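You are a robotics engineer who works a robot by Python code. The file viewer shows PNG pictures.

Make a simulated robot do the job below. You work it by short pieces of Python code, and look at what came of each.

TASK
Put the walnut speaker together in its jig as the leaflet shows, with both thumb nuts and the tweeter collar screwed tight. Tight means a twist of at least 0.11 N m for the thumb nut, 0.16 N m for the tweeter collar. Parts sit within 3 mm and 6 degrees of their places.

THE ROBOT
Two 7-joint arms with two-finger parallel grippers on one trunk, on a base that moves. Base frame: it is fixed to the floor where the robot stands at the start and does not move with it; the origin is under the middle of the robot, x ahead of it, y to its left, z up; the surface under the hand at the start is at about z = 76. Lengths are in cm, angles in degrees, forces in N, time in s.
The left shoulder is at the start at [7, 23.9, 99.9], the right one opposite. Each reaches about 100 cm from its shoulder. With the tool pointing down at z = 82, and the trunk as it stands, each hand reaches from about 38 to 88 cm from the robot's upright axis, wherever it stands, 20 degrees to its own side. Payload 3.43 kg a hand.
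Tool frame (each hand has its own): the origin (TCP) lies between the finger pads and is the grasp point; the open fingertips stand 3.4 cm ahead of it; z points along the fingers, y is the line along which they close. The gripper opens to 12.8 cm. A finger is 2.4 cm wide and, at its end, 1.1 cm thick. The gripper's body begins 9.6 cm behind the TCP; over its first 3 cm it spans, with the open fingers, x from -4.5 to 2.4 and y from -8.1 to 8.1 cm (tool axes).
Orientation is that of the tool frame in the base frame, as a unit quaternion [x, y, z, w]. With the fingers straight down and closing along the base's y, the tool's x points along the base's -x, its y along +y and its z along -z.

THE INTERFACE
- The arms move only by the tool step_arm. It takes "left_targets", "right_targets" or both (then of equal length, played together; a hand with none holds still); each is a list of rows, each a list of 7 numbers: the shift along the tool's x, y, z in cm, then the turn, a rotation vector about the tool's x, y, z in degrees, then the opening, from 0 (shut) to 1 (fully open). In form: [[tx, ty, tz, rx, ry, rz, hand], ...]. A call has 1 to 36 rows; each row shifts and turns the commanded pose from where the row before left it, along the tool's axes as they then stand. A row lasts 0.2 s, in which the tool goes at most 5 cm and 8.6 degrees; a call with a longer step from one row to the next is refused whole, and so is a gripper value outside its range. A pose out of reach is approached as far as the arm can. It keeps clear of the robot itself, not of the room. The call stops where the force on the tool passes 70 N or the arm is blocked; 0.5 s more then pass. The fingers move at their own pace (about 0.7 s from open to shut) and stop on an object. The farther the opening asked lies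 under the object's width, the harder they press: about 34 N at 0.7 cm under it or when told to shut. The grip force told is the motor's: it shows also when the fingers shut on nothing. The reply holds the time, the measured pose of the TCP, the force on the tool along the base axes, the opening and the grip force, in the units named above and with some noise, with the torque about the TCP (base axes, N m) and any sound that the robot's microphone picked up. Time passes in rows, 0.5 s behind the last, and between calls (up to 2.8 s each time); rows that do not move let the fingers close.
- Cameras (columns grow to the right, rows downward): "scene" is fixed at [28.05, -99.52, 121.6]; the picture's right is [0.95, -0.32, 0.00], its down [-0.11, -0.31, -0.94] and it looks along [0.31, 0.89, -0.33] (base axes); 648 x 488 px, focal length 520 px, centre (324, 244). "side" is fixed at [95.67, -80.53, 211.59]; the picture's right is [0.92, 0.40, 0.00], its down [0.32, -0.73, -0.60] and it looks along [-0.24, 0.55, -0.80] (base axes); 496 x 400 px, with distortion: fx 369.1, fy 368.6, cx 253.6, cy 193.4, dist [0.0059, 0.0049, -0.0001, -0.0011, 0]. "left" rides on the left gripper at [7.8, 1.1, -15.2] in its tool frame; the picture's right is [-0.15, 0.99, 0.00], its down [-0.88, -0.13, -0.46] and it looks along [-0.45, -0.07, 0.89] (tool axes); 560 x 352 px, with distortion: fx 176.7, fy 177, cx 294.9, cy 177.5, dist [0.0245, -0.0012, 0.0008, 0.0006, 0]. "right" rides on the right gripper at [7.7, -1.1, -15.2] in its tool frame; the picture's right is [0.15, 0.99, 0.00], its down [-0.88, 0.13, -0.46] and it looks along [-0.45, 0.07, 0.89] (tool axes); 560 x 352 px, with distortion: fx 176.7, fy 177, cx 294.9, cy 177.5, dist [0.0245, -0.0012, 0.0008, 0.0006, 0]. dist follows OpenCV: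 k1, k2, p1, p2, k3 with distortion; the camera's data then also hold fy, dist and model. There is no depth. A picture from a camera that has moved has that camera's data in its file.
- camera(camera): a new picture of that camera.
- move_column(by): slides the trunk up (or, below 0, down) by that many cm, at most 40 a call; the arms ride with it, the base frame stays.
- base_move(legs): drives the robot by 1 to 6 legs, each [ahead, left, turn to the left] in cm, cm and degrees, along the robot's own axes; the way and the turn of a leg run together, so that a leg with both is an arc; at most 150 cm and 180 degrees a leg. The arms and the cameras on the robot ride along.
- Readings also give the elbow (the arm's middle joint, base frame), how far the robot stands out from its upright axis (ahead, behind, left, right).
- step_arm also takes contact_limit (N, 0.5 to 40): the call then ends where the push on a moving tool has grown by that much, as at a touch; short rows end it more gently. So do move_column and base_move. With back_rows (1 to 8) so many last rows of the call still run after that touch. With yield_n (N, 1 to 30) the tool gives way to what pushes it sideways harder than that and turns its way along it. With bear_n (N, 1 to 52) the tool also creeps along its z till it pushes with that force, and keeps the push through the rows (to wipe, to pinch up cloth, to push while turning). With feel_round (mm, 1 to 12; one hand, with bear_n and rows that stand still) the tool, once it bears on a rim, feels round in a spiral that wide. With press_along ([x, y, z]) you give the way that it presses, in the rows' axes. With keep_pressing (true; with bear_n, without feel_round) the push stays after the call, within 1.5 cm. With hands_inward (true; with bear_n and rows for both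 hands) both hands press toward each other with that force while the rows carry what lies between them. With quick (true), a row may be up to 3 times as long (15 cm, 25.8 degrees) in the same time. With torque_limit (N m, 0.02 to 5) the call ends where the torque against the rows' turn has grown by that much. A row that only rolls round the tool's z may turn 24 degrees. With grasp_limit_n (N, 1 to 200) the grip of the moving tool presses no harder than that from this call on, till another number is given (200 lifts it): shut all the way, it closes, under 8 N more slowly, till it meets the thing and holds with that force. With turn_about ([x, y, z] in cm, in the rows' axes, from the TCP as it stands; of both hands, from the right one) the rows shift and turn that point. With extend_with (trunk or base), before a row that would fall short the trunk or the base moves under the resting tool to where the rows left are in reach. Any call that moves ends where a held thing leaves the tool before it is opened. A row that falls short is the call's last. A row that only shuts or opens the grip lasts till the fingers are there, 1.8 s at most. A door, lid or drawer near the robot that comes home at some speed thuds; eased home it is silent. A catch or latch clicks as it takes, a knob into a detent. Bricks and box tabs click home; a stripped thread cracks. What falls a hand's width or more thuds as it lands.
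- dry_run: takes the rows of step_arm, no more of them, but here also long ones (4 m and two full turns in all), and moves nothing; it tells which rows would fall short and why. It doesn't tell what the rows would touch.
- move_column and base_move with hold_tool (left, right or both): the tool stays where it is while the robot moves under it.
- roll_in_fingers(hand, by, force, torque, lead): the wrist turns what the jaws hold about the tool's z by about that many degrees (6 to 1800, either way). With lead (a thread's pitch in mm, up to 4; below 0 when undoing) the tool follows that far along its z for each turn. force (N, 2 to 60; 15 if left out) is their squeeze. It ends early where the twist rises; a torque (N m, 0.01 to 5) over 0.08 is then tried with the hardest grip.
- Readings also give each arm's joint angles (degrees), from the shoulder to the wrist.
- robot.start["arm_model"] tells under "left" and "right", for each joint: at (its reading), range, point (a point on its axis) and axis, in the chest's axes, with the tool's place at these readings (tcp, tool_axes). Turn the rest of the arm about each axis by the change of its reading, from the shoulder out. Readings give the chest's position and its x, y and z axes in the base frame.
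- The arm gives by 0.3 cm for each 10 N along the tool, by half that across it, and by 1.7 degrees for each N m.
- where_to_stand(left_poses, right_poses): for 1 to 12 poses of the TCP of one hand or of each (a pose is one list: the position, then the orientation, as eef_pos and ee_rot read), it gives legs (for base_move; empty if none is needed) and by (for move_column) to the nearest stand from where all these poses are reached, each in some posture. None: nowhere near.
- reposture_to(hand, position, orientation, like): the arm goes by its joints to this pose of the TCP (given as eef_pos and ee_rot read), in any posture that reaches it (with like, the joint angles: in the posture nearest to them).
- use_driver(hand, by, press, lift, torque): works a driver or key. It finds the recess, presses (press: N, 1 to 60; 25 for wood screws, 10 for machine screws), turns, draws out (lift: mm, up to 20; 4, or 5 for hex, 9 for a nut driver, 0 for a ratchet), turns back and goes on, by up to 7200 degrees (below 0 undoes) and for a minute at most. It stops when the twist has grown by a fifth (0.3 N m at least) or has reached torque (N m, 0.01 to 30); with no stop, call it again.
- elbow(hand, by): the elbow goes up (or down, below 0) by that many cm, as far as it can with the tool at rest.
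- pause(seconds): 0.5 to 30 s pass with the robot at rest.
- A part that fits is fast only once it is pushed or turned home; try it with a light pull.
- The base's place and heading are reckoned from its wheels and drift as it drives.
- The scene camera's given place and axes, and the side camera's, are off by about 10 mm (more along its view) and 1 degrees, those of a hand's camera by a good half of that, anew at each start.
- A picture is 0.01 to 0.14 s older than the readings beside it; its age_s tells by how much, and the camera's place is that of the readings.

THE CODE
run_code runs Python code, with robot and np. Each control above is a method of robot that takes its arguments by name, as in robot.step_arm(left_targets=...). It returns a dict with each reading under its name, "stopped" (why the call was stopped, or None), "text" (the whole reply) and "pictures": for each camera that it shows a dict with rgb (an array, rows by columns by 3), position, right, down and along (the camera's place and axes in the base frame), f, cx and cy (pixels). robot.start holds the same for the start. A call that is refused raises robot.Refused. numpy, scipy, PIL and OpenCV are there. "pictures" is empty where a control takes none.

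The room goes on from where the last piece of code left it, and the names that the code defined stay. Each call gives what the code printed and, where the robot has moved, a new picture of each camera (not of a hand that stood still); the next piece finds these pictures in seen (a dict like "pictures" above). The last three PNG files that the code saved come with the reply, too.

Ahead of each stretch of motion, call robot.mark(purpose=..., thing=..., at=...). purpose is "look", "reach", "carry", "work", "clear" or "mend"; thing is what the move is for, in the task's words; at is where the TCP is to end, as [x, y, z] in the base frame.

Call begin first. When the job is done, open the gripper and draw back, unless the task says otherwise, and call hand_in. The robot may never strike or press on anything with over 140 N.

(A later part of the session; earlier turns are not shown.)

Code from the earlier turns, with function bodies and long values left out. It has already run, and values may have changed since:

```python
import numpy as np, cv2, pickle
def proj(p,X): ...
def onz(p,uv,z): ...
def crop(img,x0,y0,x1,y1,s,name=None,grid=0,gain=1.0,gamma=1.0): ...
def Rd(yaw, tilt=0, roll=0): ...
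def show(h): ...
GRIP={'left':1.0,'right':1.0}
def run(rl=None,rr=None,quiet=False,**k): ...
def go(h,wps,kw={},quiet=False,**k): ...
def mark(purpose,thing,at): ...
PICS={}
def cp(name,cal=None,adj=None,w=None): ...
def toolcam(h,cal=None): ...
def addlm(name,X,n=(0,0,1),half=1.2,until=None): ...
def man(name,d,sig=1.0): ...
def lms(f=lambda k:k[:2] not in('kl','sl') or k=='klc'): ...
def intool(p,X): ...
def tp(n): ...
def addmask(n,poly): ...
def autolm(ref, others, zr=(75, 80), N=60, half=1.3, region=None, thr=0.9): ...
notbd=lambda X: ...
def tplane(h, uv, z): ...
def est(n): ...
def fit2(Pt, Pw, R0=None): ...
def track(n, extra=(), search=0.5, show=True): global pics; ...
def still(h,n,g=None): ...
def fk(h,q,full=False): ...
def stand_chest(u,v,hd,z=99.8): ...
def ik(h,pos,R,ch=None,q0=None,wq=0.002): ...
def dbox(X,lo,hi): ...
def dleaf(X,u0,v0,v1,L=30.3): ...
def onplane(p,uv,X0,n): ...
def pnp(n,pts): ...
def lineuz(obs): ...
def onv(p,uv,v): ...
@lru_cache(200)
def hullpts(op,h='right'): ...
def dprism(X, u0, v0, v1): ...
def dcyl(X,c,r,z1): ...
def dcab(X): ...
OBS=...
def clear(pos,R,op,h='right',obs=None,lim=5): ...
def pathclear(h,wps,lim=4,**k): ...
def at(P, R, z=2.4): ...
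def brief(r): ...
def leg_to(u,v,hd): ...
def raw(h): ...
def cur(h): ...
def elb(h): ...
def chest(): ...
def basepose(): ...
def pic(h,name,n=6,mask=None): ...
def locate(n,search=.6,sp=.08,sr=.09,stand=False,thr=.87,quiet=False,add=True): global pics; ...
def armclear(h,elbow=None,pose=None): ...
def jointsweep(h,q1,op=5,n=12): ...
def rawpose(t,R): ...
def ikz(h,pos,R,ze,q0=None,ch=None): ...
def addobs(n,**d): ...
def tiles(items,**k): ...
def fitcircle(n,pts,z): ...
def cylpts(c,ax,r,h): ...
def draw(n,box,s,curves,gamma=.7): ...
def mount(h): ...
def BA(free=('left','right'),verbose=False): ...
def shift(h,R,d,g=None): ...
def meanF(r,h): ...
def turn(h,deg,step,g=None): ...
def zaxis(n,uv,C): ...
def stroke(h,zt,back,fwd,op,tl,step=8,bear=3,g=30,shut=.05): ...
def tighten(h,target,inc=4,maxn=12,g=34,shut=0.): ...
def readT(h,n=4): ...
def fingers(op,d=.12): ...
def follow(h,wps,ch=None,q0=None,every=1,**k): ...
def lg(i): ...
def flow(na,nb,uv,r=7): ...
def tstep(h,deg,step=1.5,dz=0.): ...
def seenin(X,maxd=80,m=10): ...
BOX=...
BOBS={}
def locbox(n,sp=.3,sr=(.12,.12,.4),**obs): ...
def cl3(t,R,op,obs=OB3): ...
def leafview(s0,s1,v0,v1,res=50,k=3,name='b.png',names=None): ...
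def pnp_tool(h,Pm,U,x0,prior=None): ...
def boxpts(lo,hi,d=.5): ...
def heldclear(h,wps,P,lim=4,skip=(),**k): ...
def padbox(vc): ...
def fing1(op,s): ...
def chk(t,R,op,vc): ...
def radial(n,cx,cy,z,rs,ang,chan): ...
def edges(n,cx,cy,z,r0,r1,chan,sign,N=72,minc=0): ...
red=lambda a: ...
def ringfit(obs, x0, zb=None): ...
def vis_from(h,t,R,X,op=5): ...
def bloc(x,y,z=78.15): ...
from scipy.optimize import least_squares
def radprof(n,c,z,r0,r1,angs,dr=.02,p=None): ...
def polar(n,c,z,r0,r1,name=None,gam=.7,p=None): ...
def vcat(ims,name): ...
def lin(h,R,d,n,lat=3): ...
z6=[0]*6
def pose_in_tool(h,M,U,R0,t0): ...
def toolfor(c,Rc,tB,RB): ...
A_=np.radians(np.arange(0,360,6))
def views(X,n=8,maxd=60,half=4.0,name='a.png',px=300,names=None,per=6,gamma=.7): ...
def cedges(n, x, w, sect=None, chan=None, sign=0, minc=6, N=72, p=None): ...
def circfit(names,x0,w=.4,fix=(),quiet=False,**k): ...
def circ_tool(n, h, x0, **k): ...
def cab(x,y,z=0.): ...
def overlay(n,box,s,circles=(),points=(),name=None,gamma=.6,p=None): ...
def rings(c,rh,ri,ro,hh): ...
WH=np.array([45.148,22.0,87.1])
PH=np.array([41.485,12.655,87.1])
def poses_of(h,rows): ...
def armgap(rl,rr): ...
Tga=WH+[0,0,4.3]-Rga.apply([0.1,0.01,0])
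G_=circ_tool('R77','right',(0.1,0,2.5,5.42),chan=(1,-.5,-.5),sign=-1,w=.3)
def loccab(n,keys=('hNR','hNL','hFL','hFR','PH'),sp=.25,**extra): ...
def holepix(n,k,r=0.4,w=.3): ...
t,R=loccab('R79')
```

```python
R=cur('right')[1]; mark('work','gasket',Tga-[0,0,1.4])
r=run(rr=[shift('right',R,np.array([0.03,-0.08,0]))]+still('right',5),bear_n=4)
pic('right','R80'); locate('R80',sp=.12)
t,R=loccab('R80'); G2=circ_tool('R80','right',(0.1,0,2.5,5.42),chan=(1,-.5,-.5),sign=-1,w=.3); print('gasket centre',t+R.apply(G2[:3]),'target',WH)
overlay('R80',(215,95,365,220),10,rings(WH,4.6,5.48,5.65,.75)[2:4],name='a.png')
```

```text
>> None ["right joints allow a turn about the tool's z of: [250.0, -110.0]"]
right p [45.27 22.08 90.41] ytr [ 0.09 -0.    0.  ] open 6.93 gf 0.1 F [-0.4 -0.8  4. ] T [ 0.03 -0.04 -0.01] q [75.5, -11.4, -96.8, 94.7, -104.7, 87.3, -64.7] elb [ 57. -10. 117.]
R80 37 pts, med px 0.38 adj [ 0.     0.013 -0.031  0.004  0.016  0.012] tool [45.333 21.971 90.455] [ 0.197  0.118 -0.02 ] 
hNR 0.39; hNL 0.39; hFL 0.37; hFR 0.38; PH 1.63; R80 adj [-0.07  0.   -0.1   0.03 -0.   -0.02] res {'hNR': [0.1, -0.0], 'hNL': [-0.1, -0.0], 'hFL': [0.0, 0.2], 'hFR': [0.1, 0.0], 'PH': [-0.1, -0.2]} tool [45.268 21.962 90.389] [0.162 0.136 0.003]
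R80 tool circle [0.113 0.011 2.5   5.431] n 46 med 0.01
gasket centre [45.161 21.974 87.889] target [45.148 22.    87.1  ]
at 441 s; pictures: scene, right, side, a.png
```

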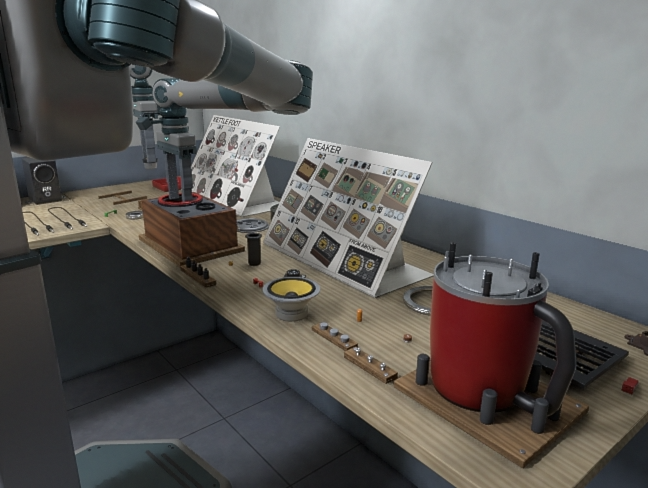

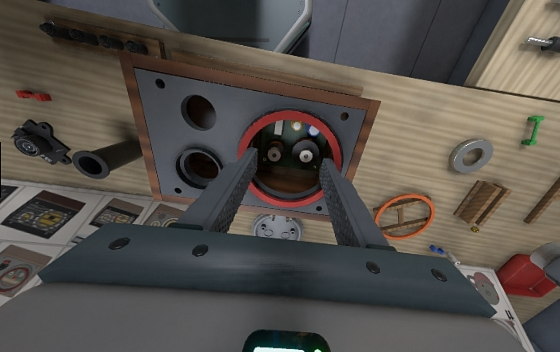

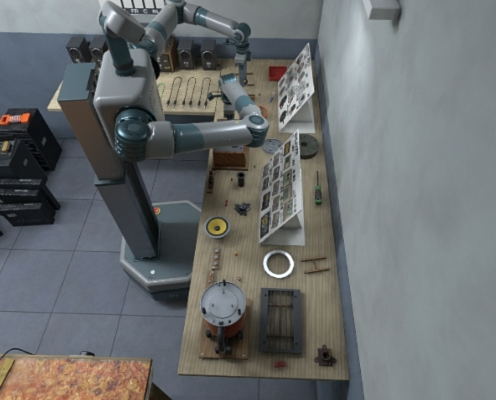

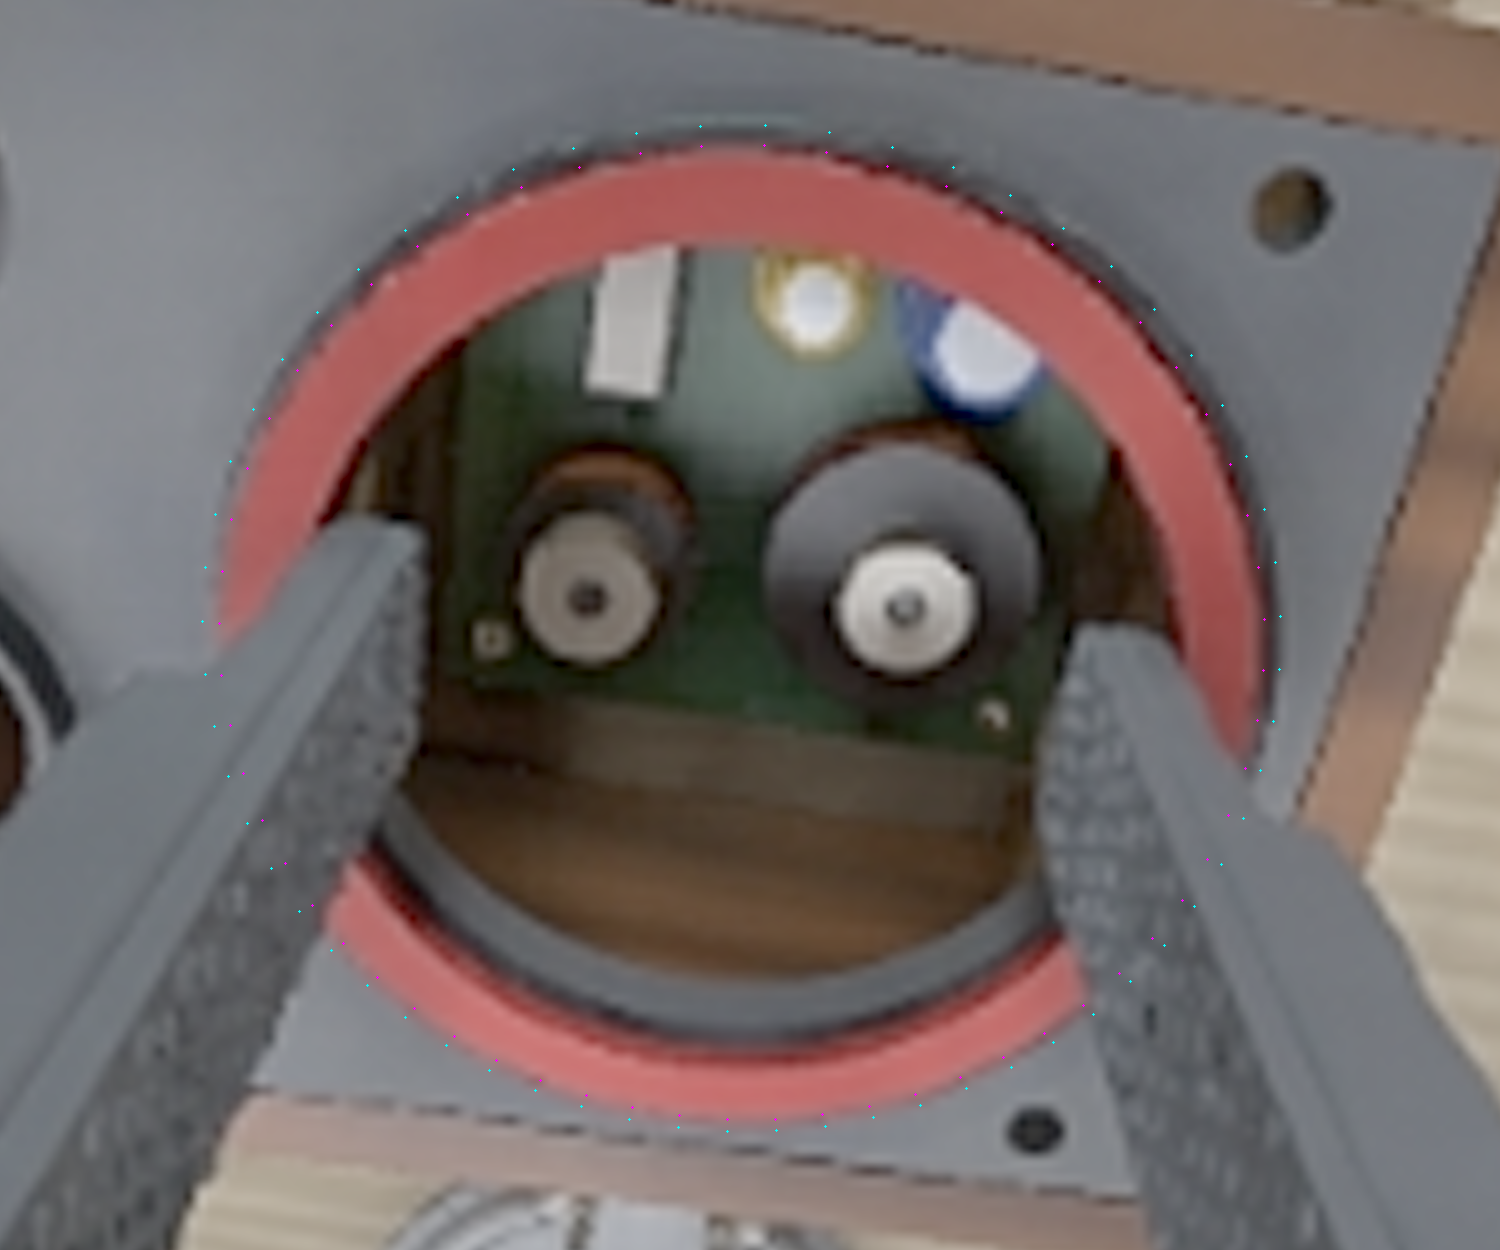

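```python
t,R=cur('right'); mark('clear','gasket',t+[0,0,4])
r=run(rr=[z6+[5.4/12.8],z6+[5.4/12.8]]); print([l for l in r['text'].split('\n') if 'heard' in l])
pic('right','R81'); locate('R81',sp=.12); t,R=loccab('R81')
for zz in (87.4,87.6,87.9): circfit(['R81'],(WH[0],WH[1],zz,4.68),w=.35,fix=(2,),chan=(1,-.5,-.5),sign=1,sect=[(180,100)])
overlay('R81',(215,95,365,220),10,rings(WH,4.6,5.48,5.65,.75)[2:4],name='a.png')
```

```text
>> None ["right joints allow a turn about the tool's z of: [250.0, -110.0]"]
right p [45.39 22.09 90.13] ytr [ 0.21 -0.13 -0.09] open 5.42 gf 0.1 F [0.5 0.5 0.7] T [ 0.01 -0.03 -0.01] q [75.4, -11.4, -97.0, 94.7, -104.7, 87.2, -64.7] elb [ 57. -10. 116.]
[]
R81 36 pts, med px 0.40 adj [-0.136 -0.016  0.021 -0.021 -0.021 -0.031] tool [45.292 21.946 90.242] [ 0.215  0.091 -0.063] 
hNR 0.38; hNL 0.39; hFL 0.38; hFR 0.38; PH 1.63; R81 adj [-0.19 -0.   -0.04  0.01  0.01 -0.08] res {'hNR': [0.1, 0.0], 'hNL': [0.0, 0.0], 'hFL': [-0.0, 0.0], 'hFR': [0.1, 0.0], 'PH': [-0.2, -0.2]} tool [45.23  21.962 90.175] [ 0.171  0.056 -0.028]
[45.173 21.948 87.4    4.652] n 27 med 0.01
[45.077 21.942 87.6    4.589] n 27 med 0.01
[44.953 21.933 87.9    4.51 ] n 27 med 0.01
at 442 s; pictures: scene, right, side, a.png
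```

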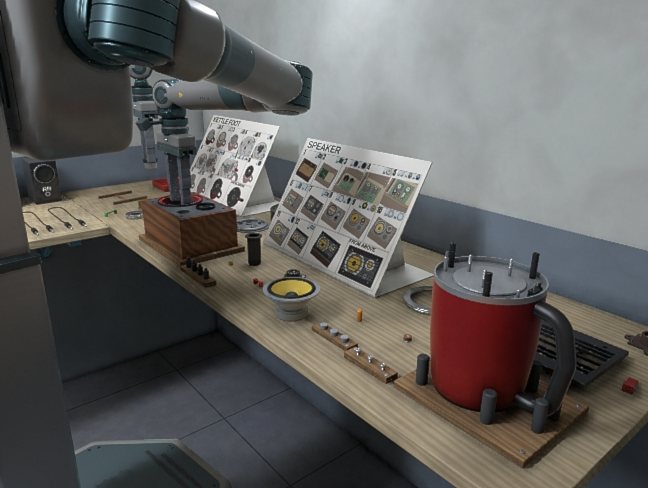

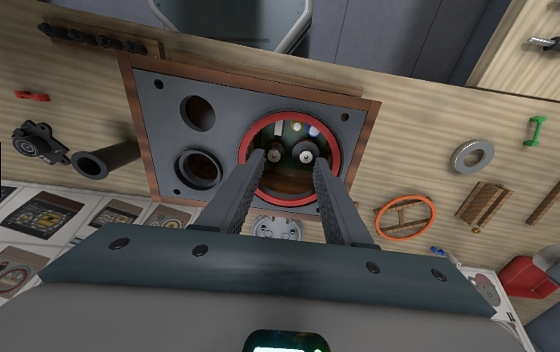

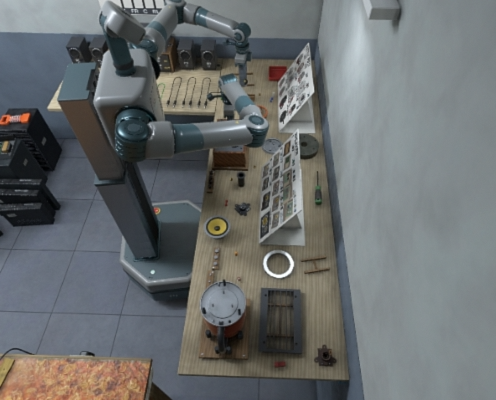

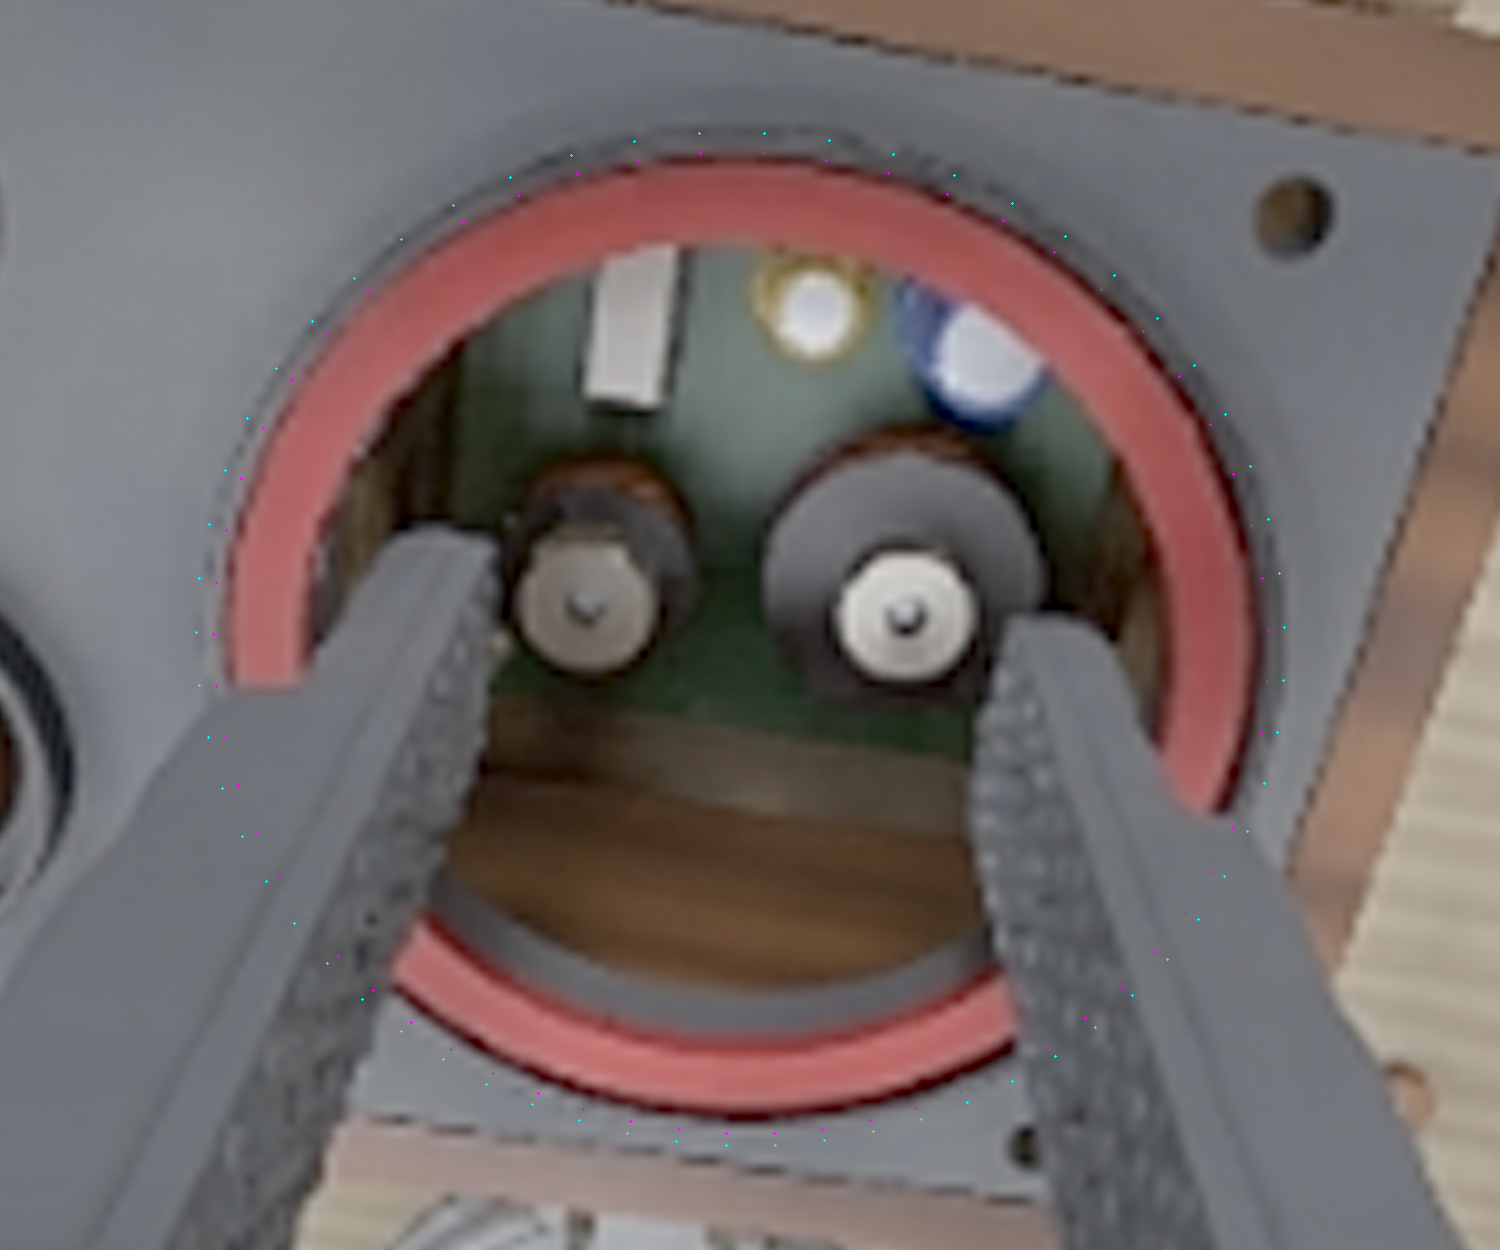

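```python
t,R=cur('right'); Ppt=np.array([51.2,-3.46,83.22-0.62+3.4]); Rp=Rd(0)
wr=[(t+[0,0,3.5],R,None),(np.array([49,6,95.]),Rp,5.4/12.8),(Ppt+[0,0.5,6],Rp,None),(Ppt+[0,0,2.0],Rp,None)]
print(pathclear('right',wr,rad=3))
mark('reach','port tube',Ppt)
r=go('right',wr,rad=3)
pic('right','R82'); locate('R82',sp=.12)
xp=circfit(['R82'],(51.2,-3.46,83.22,1.28),w=.35,fix=(2,),chan=(.33,.33,.33),sign=1)
circfit(['R82'],(xp[0],xp[1],83.22,2.0),w=.25,fix=(2,),sect=[(0,90)])
overlay('R82',(240,115,340,205),10,[xp],name='a.png')
```

```text
{'cab': (2.6, 'finger', [45.0, 22.0, 91.0]), 'port': (0.5, 'finger', [51.0, -3.0, 88.0])}
>> None ["right joints allow a turn about the tool's z of: [250.0, -110.0]"]
right p [50.95 -3.5  88.05] ytr [-0.36  0.06  0.34] open 5.42 gf 0.2 F [ 0.1 -1.   0.6] T [0.04 0.   0.  ] q [74.6, 24.4, -99.7, 124.0, -111.0, 84.6, -69.8] elb [ 59. -37. 116.]
R82 16 pts, med px 0.39 adj [-0.111  0.006 -0.033  0.063  0.05  -0.   ] tool [51.028 -3.62  88.157] [-0.183  0.093  0.349] 
[51.179 -3.493 83.22   1.283] n 72 med 0.01
[51.112 -3.505 83.22   2.067] n 36 med 0.011
at 444 s; pictures: scene, right, side, a.png
```

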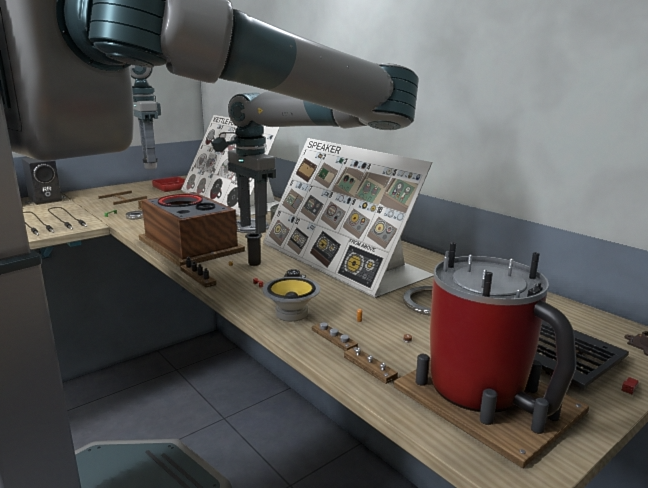

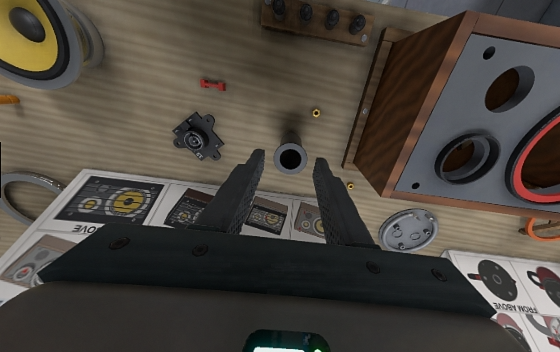

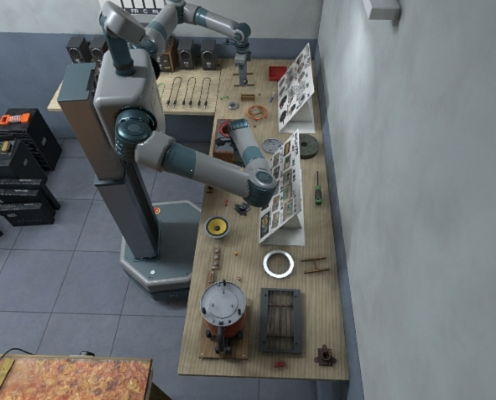

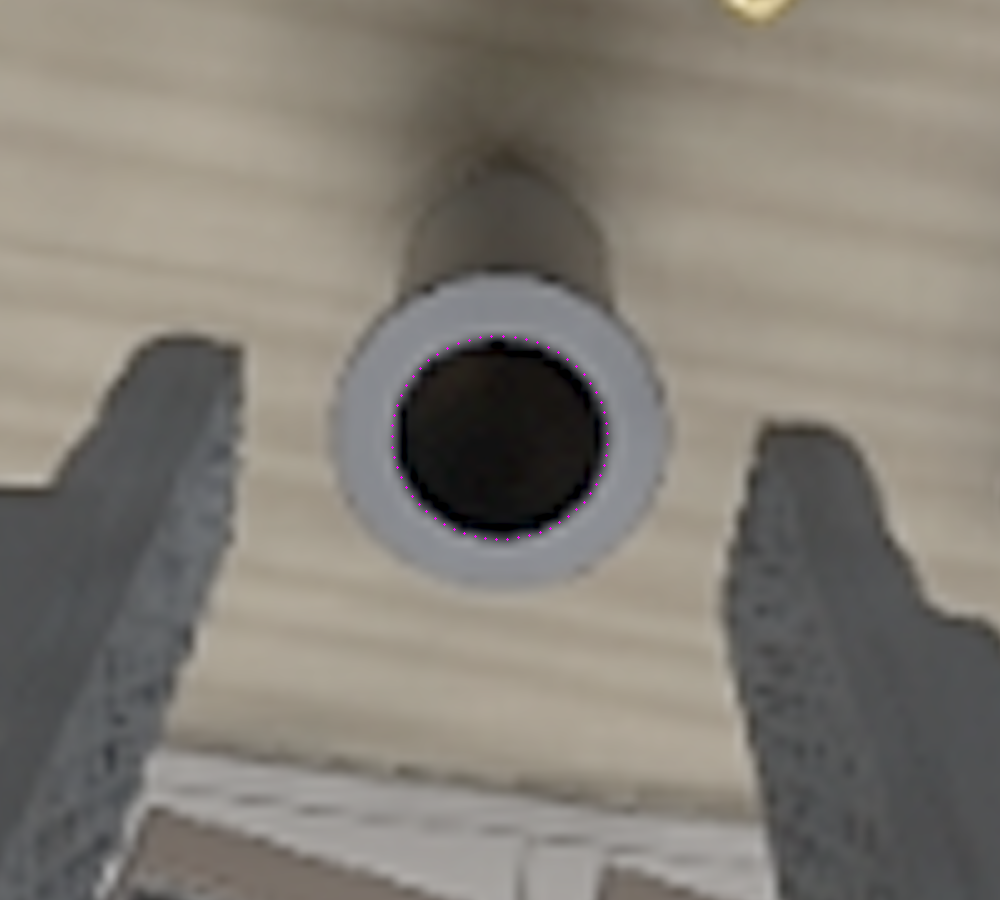

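```python
t,R=est('R82'); d=np.array([51.18,-3.49,86.0])-t; R=cur('right')[1]
r=run(rr=lin('right',R,d,4,lat=2),contact_limit=5,quiet=True); show('right')
pic('right','R83'); locate('R83',sp=.12); t,R=est('R83')
circ_tool('R83','right',(0,0,t[2]-83.22,1.28),w=.35,chan=(.33,.33,.33),sign=1)
```

```text
right p [51.18 -3.3  85.88] ytr [-0.36  0.18  0.32] open 5.42 gf 0.0 F [ 0.4  0.5 -0.2] T [ 0.   -0.02  0.  ] q [72.7, 24.1, -100.9, 122.1, -113.4, 83.4, -70.7] elb [ 59. -36. 115.]
R83 12 pts, med px 0.44 adj [-0.015 -0.137  0.05   0.024  0.008  0.033] tool [51.157 -3.48  85.987] [-0.207  0.159  0.273] 
R83 tool circle [ 0.001 -0.015  2.767  1.287] n 72 med 0.01
at 446 s; pictures: scene, right, side
```

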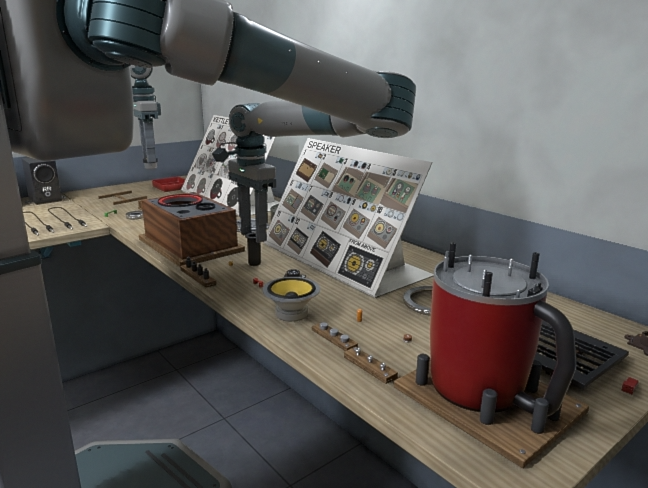

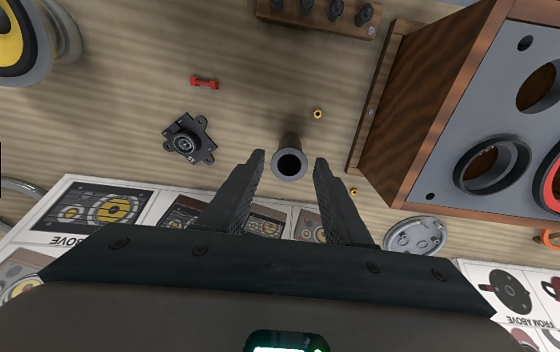

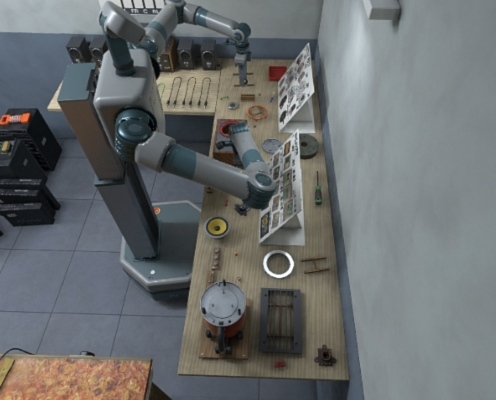

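```python
r=run(rr=[z6+[3.1/12.8],z6+[3.1/12.8]],grasp_limit_n=18)
pic('right','R84'); xq=circ_tool('R84','right',(0,0,2.77,1.28),w=.35,chan=(.33,.33,.33),sign=1)
ptc=dict(toolcam('right')); ptc['rgb']=PICS['R84']['rgb']
overlay('R84',(250,115,330,195),10,[xq,(xq[0],xq[1],2.77+7.26,1.5)],name='a.png',p=ptc)
```

```text
>> None ["right joints allow a turn about the tool's z of: [260.0, -110.0]"]
right p [51.19 -3.26 85.84] ytr [-0.24 -0.25 -0.07] open 3.84 gf 16.3 F [ 0.1 -0.7 -0.1] T [-0.01  0.    0.02] q [72.8, 23.9, -100.9, 121.8, -113.1, 83.5, -70.9] elb [ 59. -36. 115.]
R84 tool circle [-0.056  0.006  2.77   1.295] n 60 med 0.01
at 447 s; pictures: scene, right, side, a.png
```

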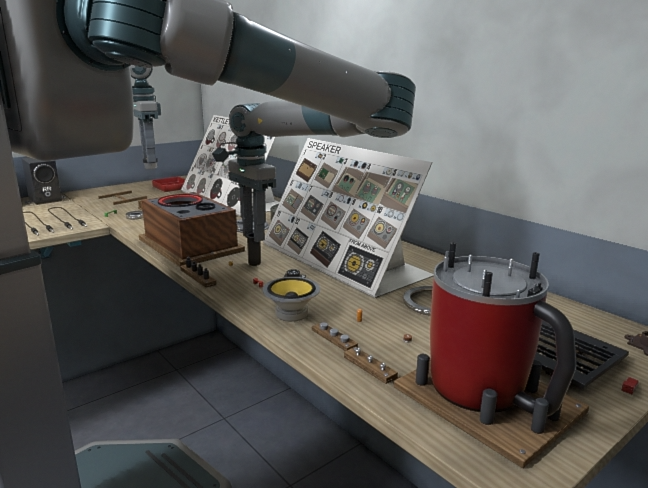

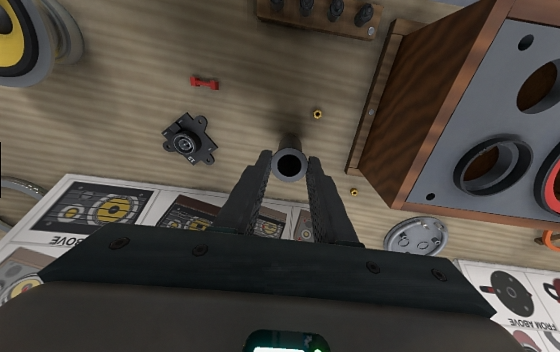

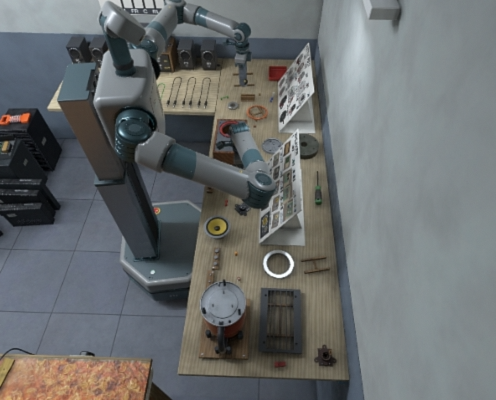

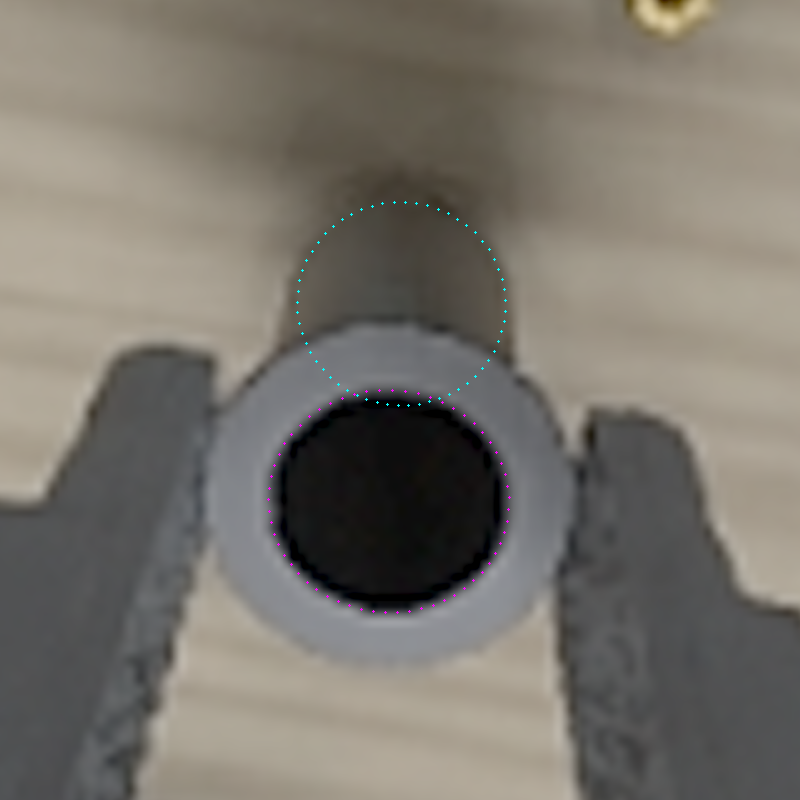

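```python
t,R=cur('right'); Rp=Rd(0); Tpt=PH+[0,0,0.7+10.03]-Rp.apply([-0.04,0,0])
Ptube=np.array([[1.5*np.cos(a),1.5*np.sin(a),z] for a in A_ for z in (3,6,10.03)])
wr=[(t+[0,0,7],R,None),(np.array([47.5,0,99.3]),Rp,None),(Tpt+[0,0,1.5],Rp,None),(Tpt,Rp,None)]
OBS_=OBS.pop('port'); print(pathclear('right',wr,rad=3),heldclear('right',wr,Ptube,rad=3))
mark('carry','port tube',Tpt-[0,0,7.3])
r=go('right',wr,rad=3,v=3)
pic('right','R85'); locate('R85',sp=.12); t,R=loccab('R85',keys=('hNR','hNL','hFL','hFR'))
xq=circ_tool('R85','right',(0,0,2.77,1.28),w=.35,chan=(.33,.33,.33),sign=1)
cb=t+R.apply([xq[0],xq[1],10.03]); print('tube bottom',cb,'hole',PH)
overlay('R85',(255,105,325,190),14,[(*cb,1.5),(*PH,1.62)],name='a.png')
```

```text
{} {'table': (0.5, [51.0, -3.0, 86.0]), 'cab': (1.4, [41.0, 13.0, 98.0])}
>> None ["right joints allow a turn about the tool's z of: [230.0, -120.0]"]
right p [41.3  12.42 97.92] ytr [0.09 0.4  0.27] open 3.84 gf 16.1 F [ 0.1 -0.1  0.2] T [ 0.01 -0.03  0.02] q [81.5, -2.6, -92.5, 118.6, -99.1, 92.3, -50.8] elb [ 60. -16. 121.]
R85 47 pts, med px 0.41 adj [-0.092  0.059 -0.09   0.049  0.025 -0.125] tool [41.425 12.389 97.949] [0.138 0.468 0.246] 
hNR 0.37; hNL 0.37; hFL 0.36; hFR 0.36; R85 adj [-0.16  0.11 -0.15  0.01  0.02 -0.15] res {'hNR': [0.1, -0.0], 'hNL': [0.0, -0.1], 'hFL': [-0.1, 0.1], 'hFR': [0.0, 0.0]} tool [41.361 12.43  97.885] [0.115 0.473 0.206]
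R85 tool circle [-0.058  0.001  2.77   1.298] n 60 med 0.01
tube bottom [41.502 12.468 87.855] hole [41.485 12.655 87.1  ]
at 450 s; pictures: scene, right, side, a.png
```

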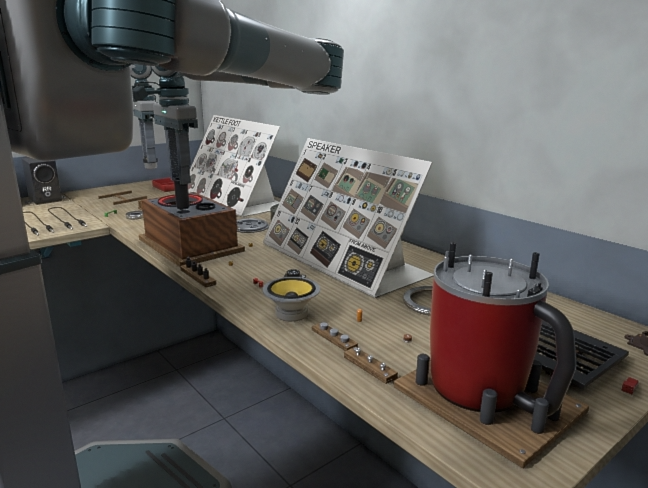

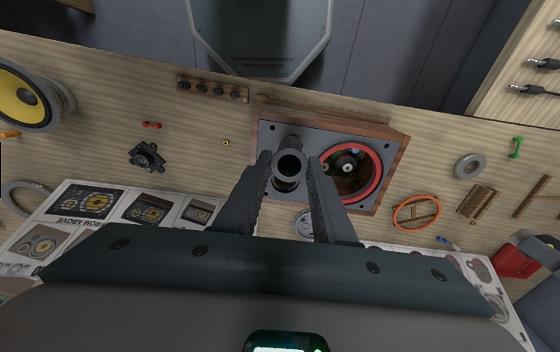

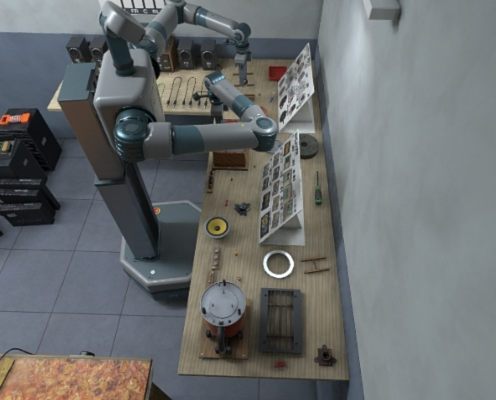

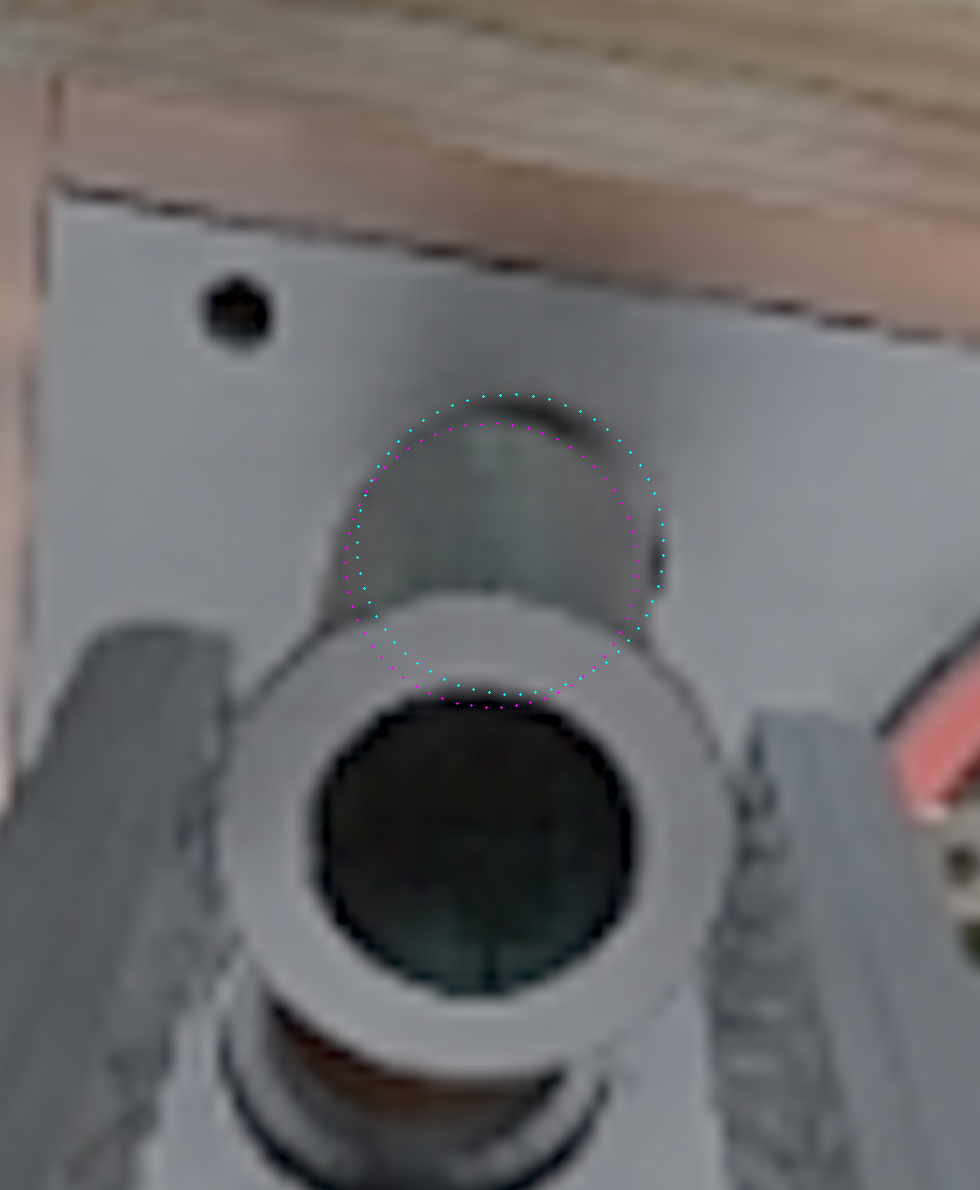

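```python
R=cur('right')[1]
r=run(rr=lin('right',R,[-0.0,0.15,-0.5],2,lat=2),quiet=True); show('right')
pic('right','R86'); locate('R86',sp=.12); t,R=loccab('R86',keys=('hNR','hNL','hFL','hFR'))
cb=t+R.apply([xq[0],xq[1],10.03]); print('tube bottom',cb,'hole',PH)
overlay('R86',(255,105,325,190),14,[(*cb,1.5),(*PH,1.62)],name='a.png')
```

```text
right p [41.3  12.69 97.22] ytr [0.09 0.36 0.05] open 3.84 gf 16.1 F [ 0.6  0.8 -0.4] T [-0.01  0.03  0.01] q [81.1, -2.9, -93.0, 118.0, -99.6, 92.0, -51.1] elb [ 60. -16. 120.]
R86 45 pts, med px 0.40 adj [-0.044 -0.042 -0.078 -0.03   0.021 -0.067] tool [41.392 12.575 97.399] [0.152 0.525 0.201] 
hNR 0.37; hNL 0.38; hFL 0.38; R86 adj [-0.09  0.01 -0.16 -0.    0.02 -0.09] res {'hNR': [0.1, -0.0], 'hNL': [-0.0, -0.0], 'hFL': [-0.1, 0.0]} tool [41.343 12.636 97.315] [0.127 0.531 0.226]
tube bottom [41.494 12.677 87.286] hole [41.485 12.655 87.1  ]
at 451 s; pictures: scene, right, side, a.png
```

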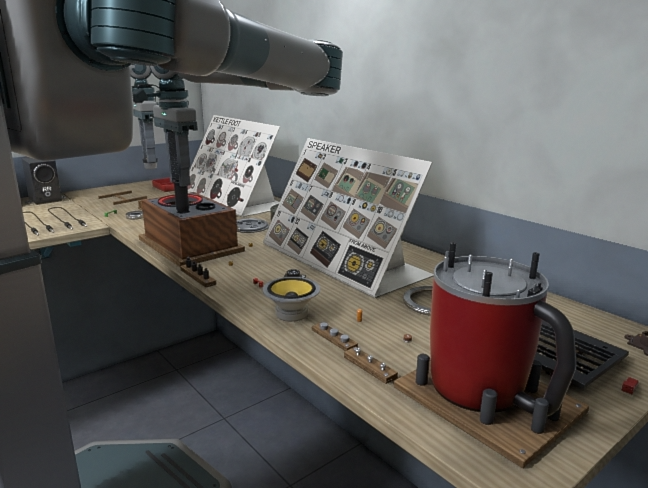

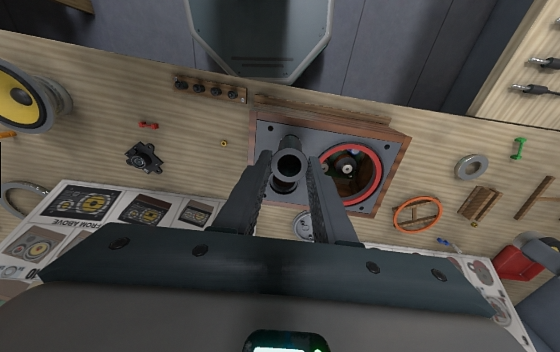

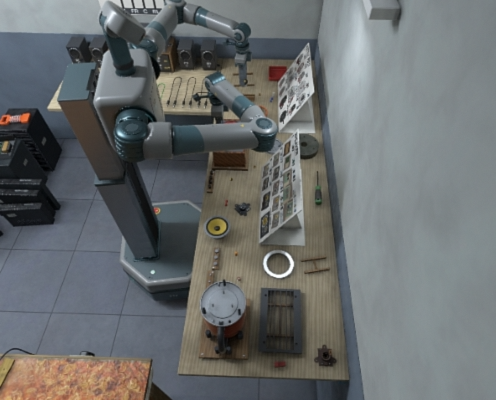

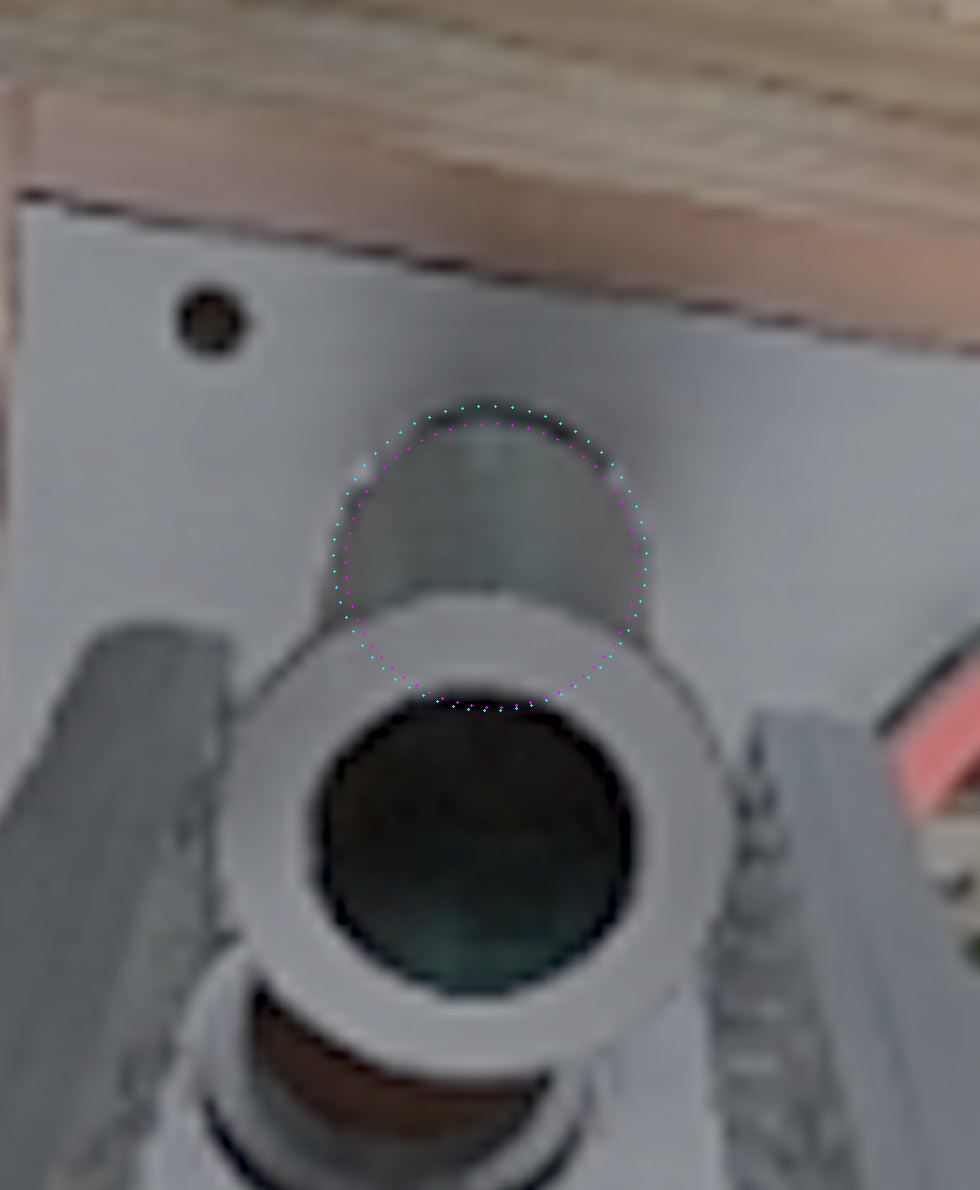

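```python
g=GRIP['right']
rows=[[0,0,.25,0,0,0,g]]*3+[[0,0,.5,0,0,0,g]]*11+[[0,0,.25,0,0,0,g]]*2
r=run(rr=rows,contact_limit=5)
pic('right','R87'); locate('R87',sp=.12); t,R=loccab('R87',keys=('hNR','hNL','hFL','hFR'))
xq=circ_tool('R87','right',(0,0,2.77,1.28),w=.35,chan=(.33,.33,.33),sign=1); print(t+R.apply(xq[:3]))
crop(PICS['R87']['rgb'],235,105,355,215,8,'a.png',gamma=.6)
```

```text
>> None ["right joints allow a turn about the tool's z of: [230.0, -120.0]"]
right p [41.39 12.65 90.64] ytr [0.09 0.4  0.27] open 3.84 gf 15.9 F [1.3 0.8 0. ] T [ 0.02 -0.02  0.  ] q [75.9, -2.3, -99.4, 115.6, -107.3, 88.4, -52.7] elb [ 59. -16. 116.]
R87 30 pts, med px 0.69 adj [-0.028 -0.068  0.039  0.003  0.005  0.025] tool [41.464 12.552 90.74 ] [0.17  0.614 0.293] 
hNR 0.38; hNL 0.38; hFL 0.38; R87 adj [-0.09 -0.01 -0.04  0.   -0.   -0.04] res {'hNR': [0.0, -0.0], 'hNL': [-0.0, -0.0], 'hFL': [0.0, 0.1]} tool [41.408 12.597 90.662] [0.108 0.619 0.29 ]
R87 tool circle [-0.072  0.008  2.77   1.297] n 60 med 0.012
[41.509 12.619 87.893]
at 454 s; pictures: scene, right, side, a.png
```

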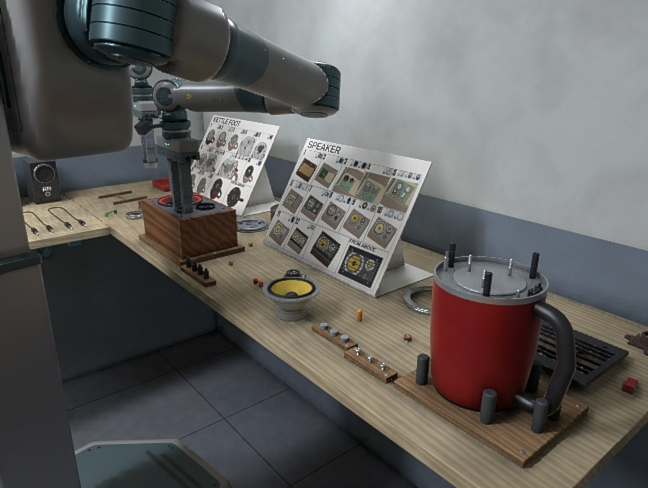

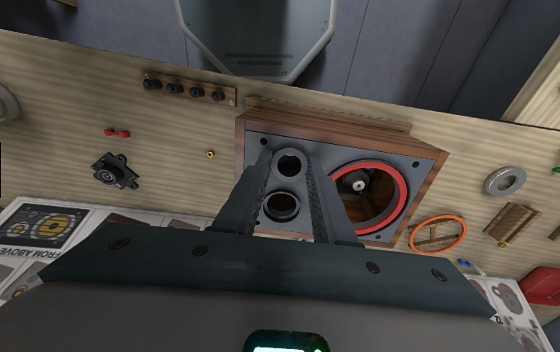

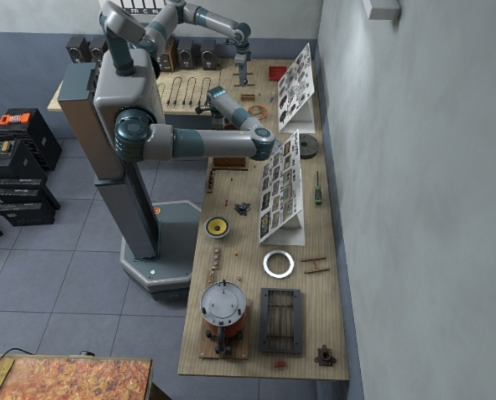

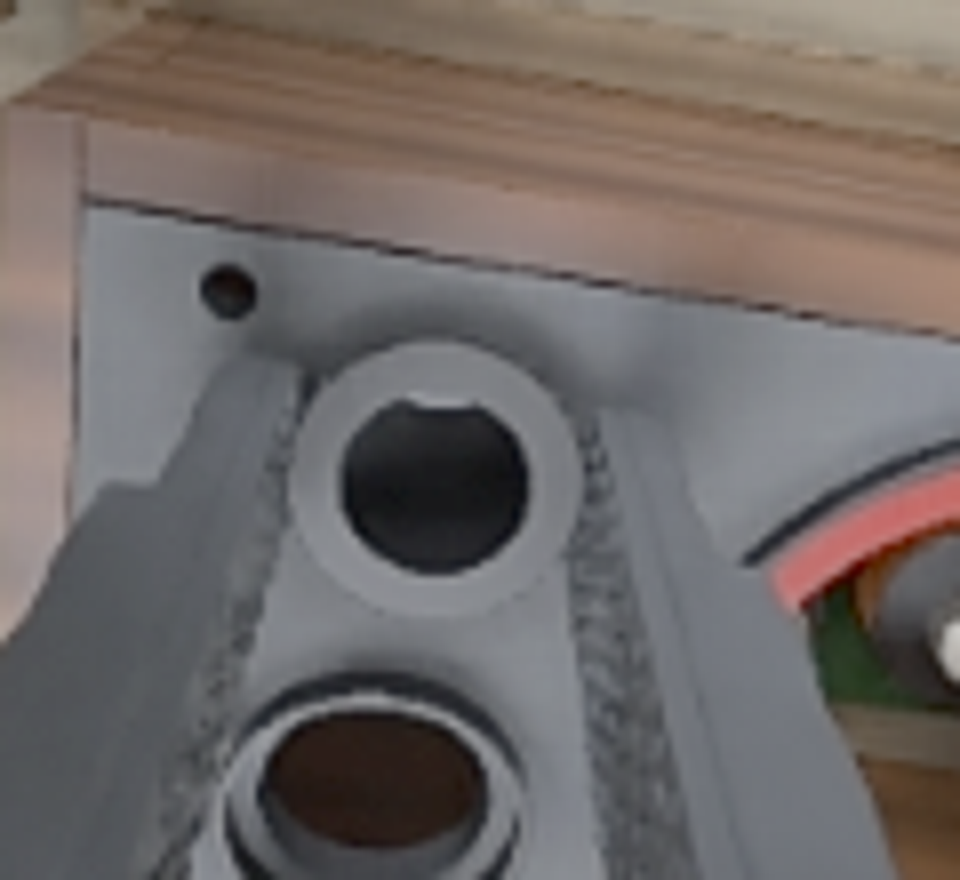

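```python
r=run(rr=[[0,0,.13,0,0,0,GRIP['right']],z6+[4.6/12.8],z6+[4.6/12.8]]); print([l for l in r['text'].split('\n') if 'heard' in l])
pic('right','R88'); locate('R88',sp=.12); t,R=loccab('R88',keys=('hNR','hNL','hFL','hFR'))
for zz in (87.3,87.5,87.8): circfit(['R88'],(PH[0],PH[1],zz,1.29),w=.35,fix=(2,),chan=(.33,.33,.33),sign=1)
crop(PICS['R88']['rgb'],235,105,355,215,8,'a.png',gamma=.6)
```

```text
>> None ["right joints allow a turn about the tool's z of: [230.0, -120.0]"]
right p [41.3  12.54 90.45] ytr [0.09 0.38 0.16] open 4.62 gf 0.0 F [ 0.6  0.8 -0.7] T [-0.01  0.02 -0.02] q [75.7, -2.3, -99.6, 115.5, -107.4, 88.3, -52.7] elb [ 59. -16. 116.]
[]
R88 28 pts, med px 0.71 adj [-0.078 -0.004  0.014  0.009  0.004  0.037] tool [41.426 12.517 90.525] [0.166 0.483 0.196] 
hNR 0.39; hNL 0.39; hFL 0.38; hFR 0.38; R88 adj [-0.14  0.03 -0.07  0.   -0.01 -0.02] res {'hNR': [0.0, -0.1], 'hNL': [-0.1, -0.0], 'hFL': [-0.0, 0.1], 'hFR': [0.1, 0.1]} tool [41.366 12.546 90.442] [0.109 0.493 0.191]
[41.494 12.635 87.3    1.286] n 72 med 0.01
[41.408 12.627 87.5    1.272] n 72 med 0.01
[41.279 12.615 87.8    1.25 ] n 72 med 0.01
at 455 s; pictures: scene, right, side, a.png
```

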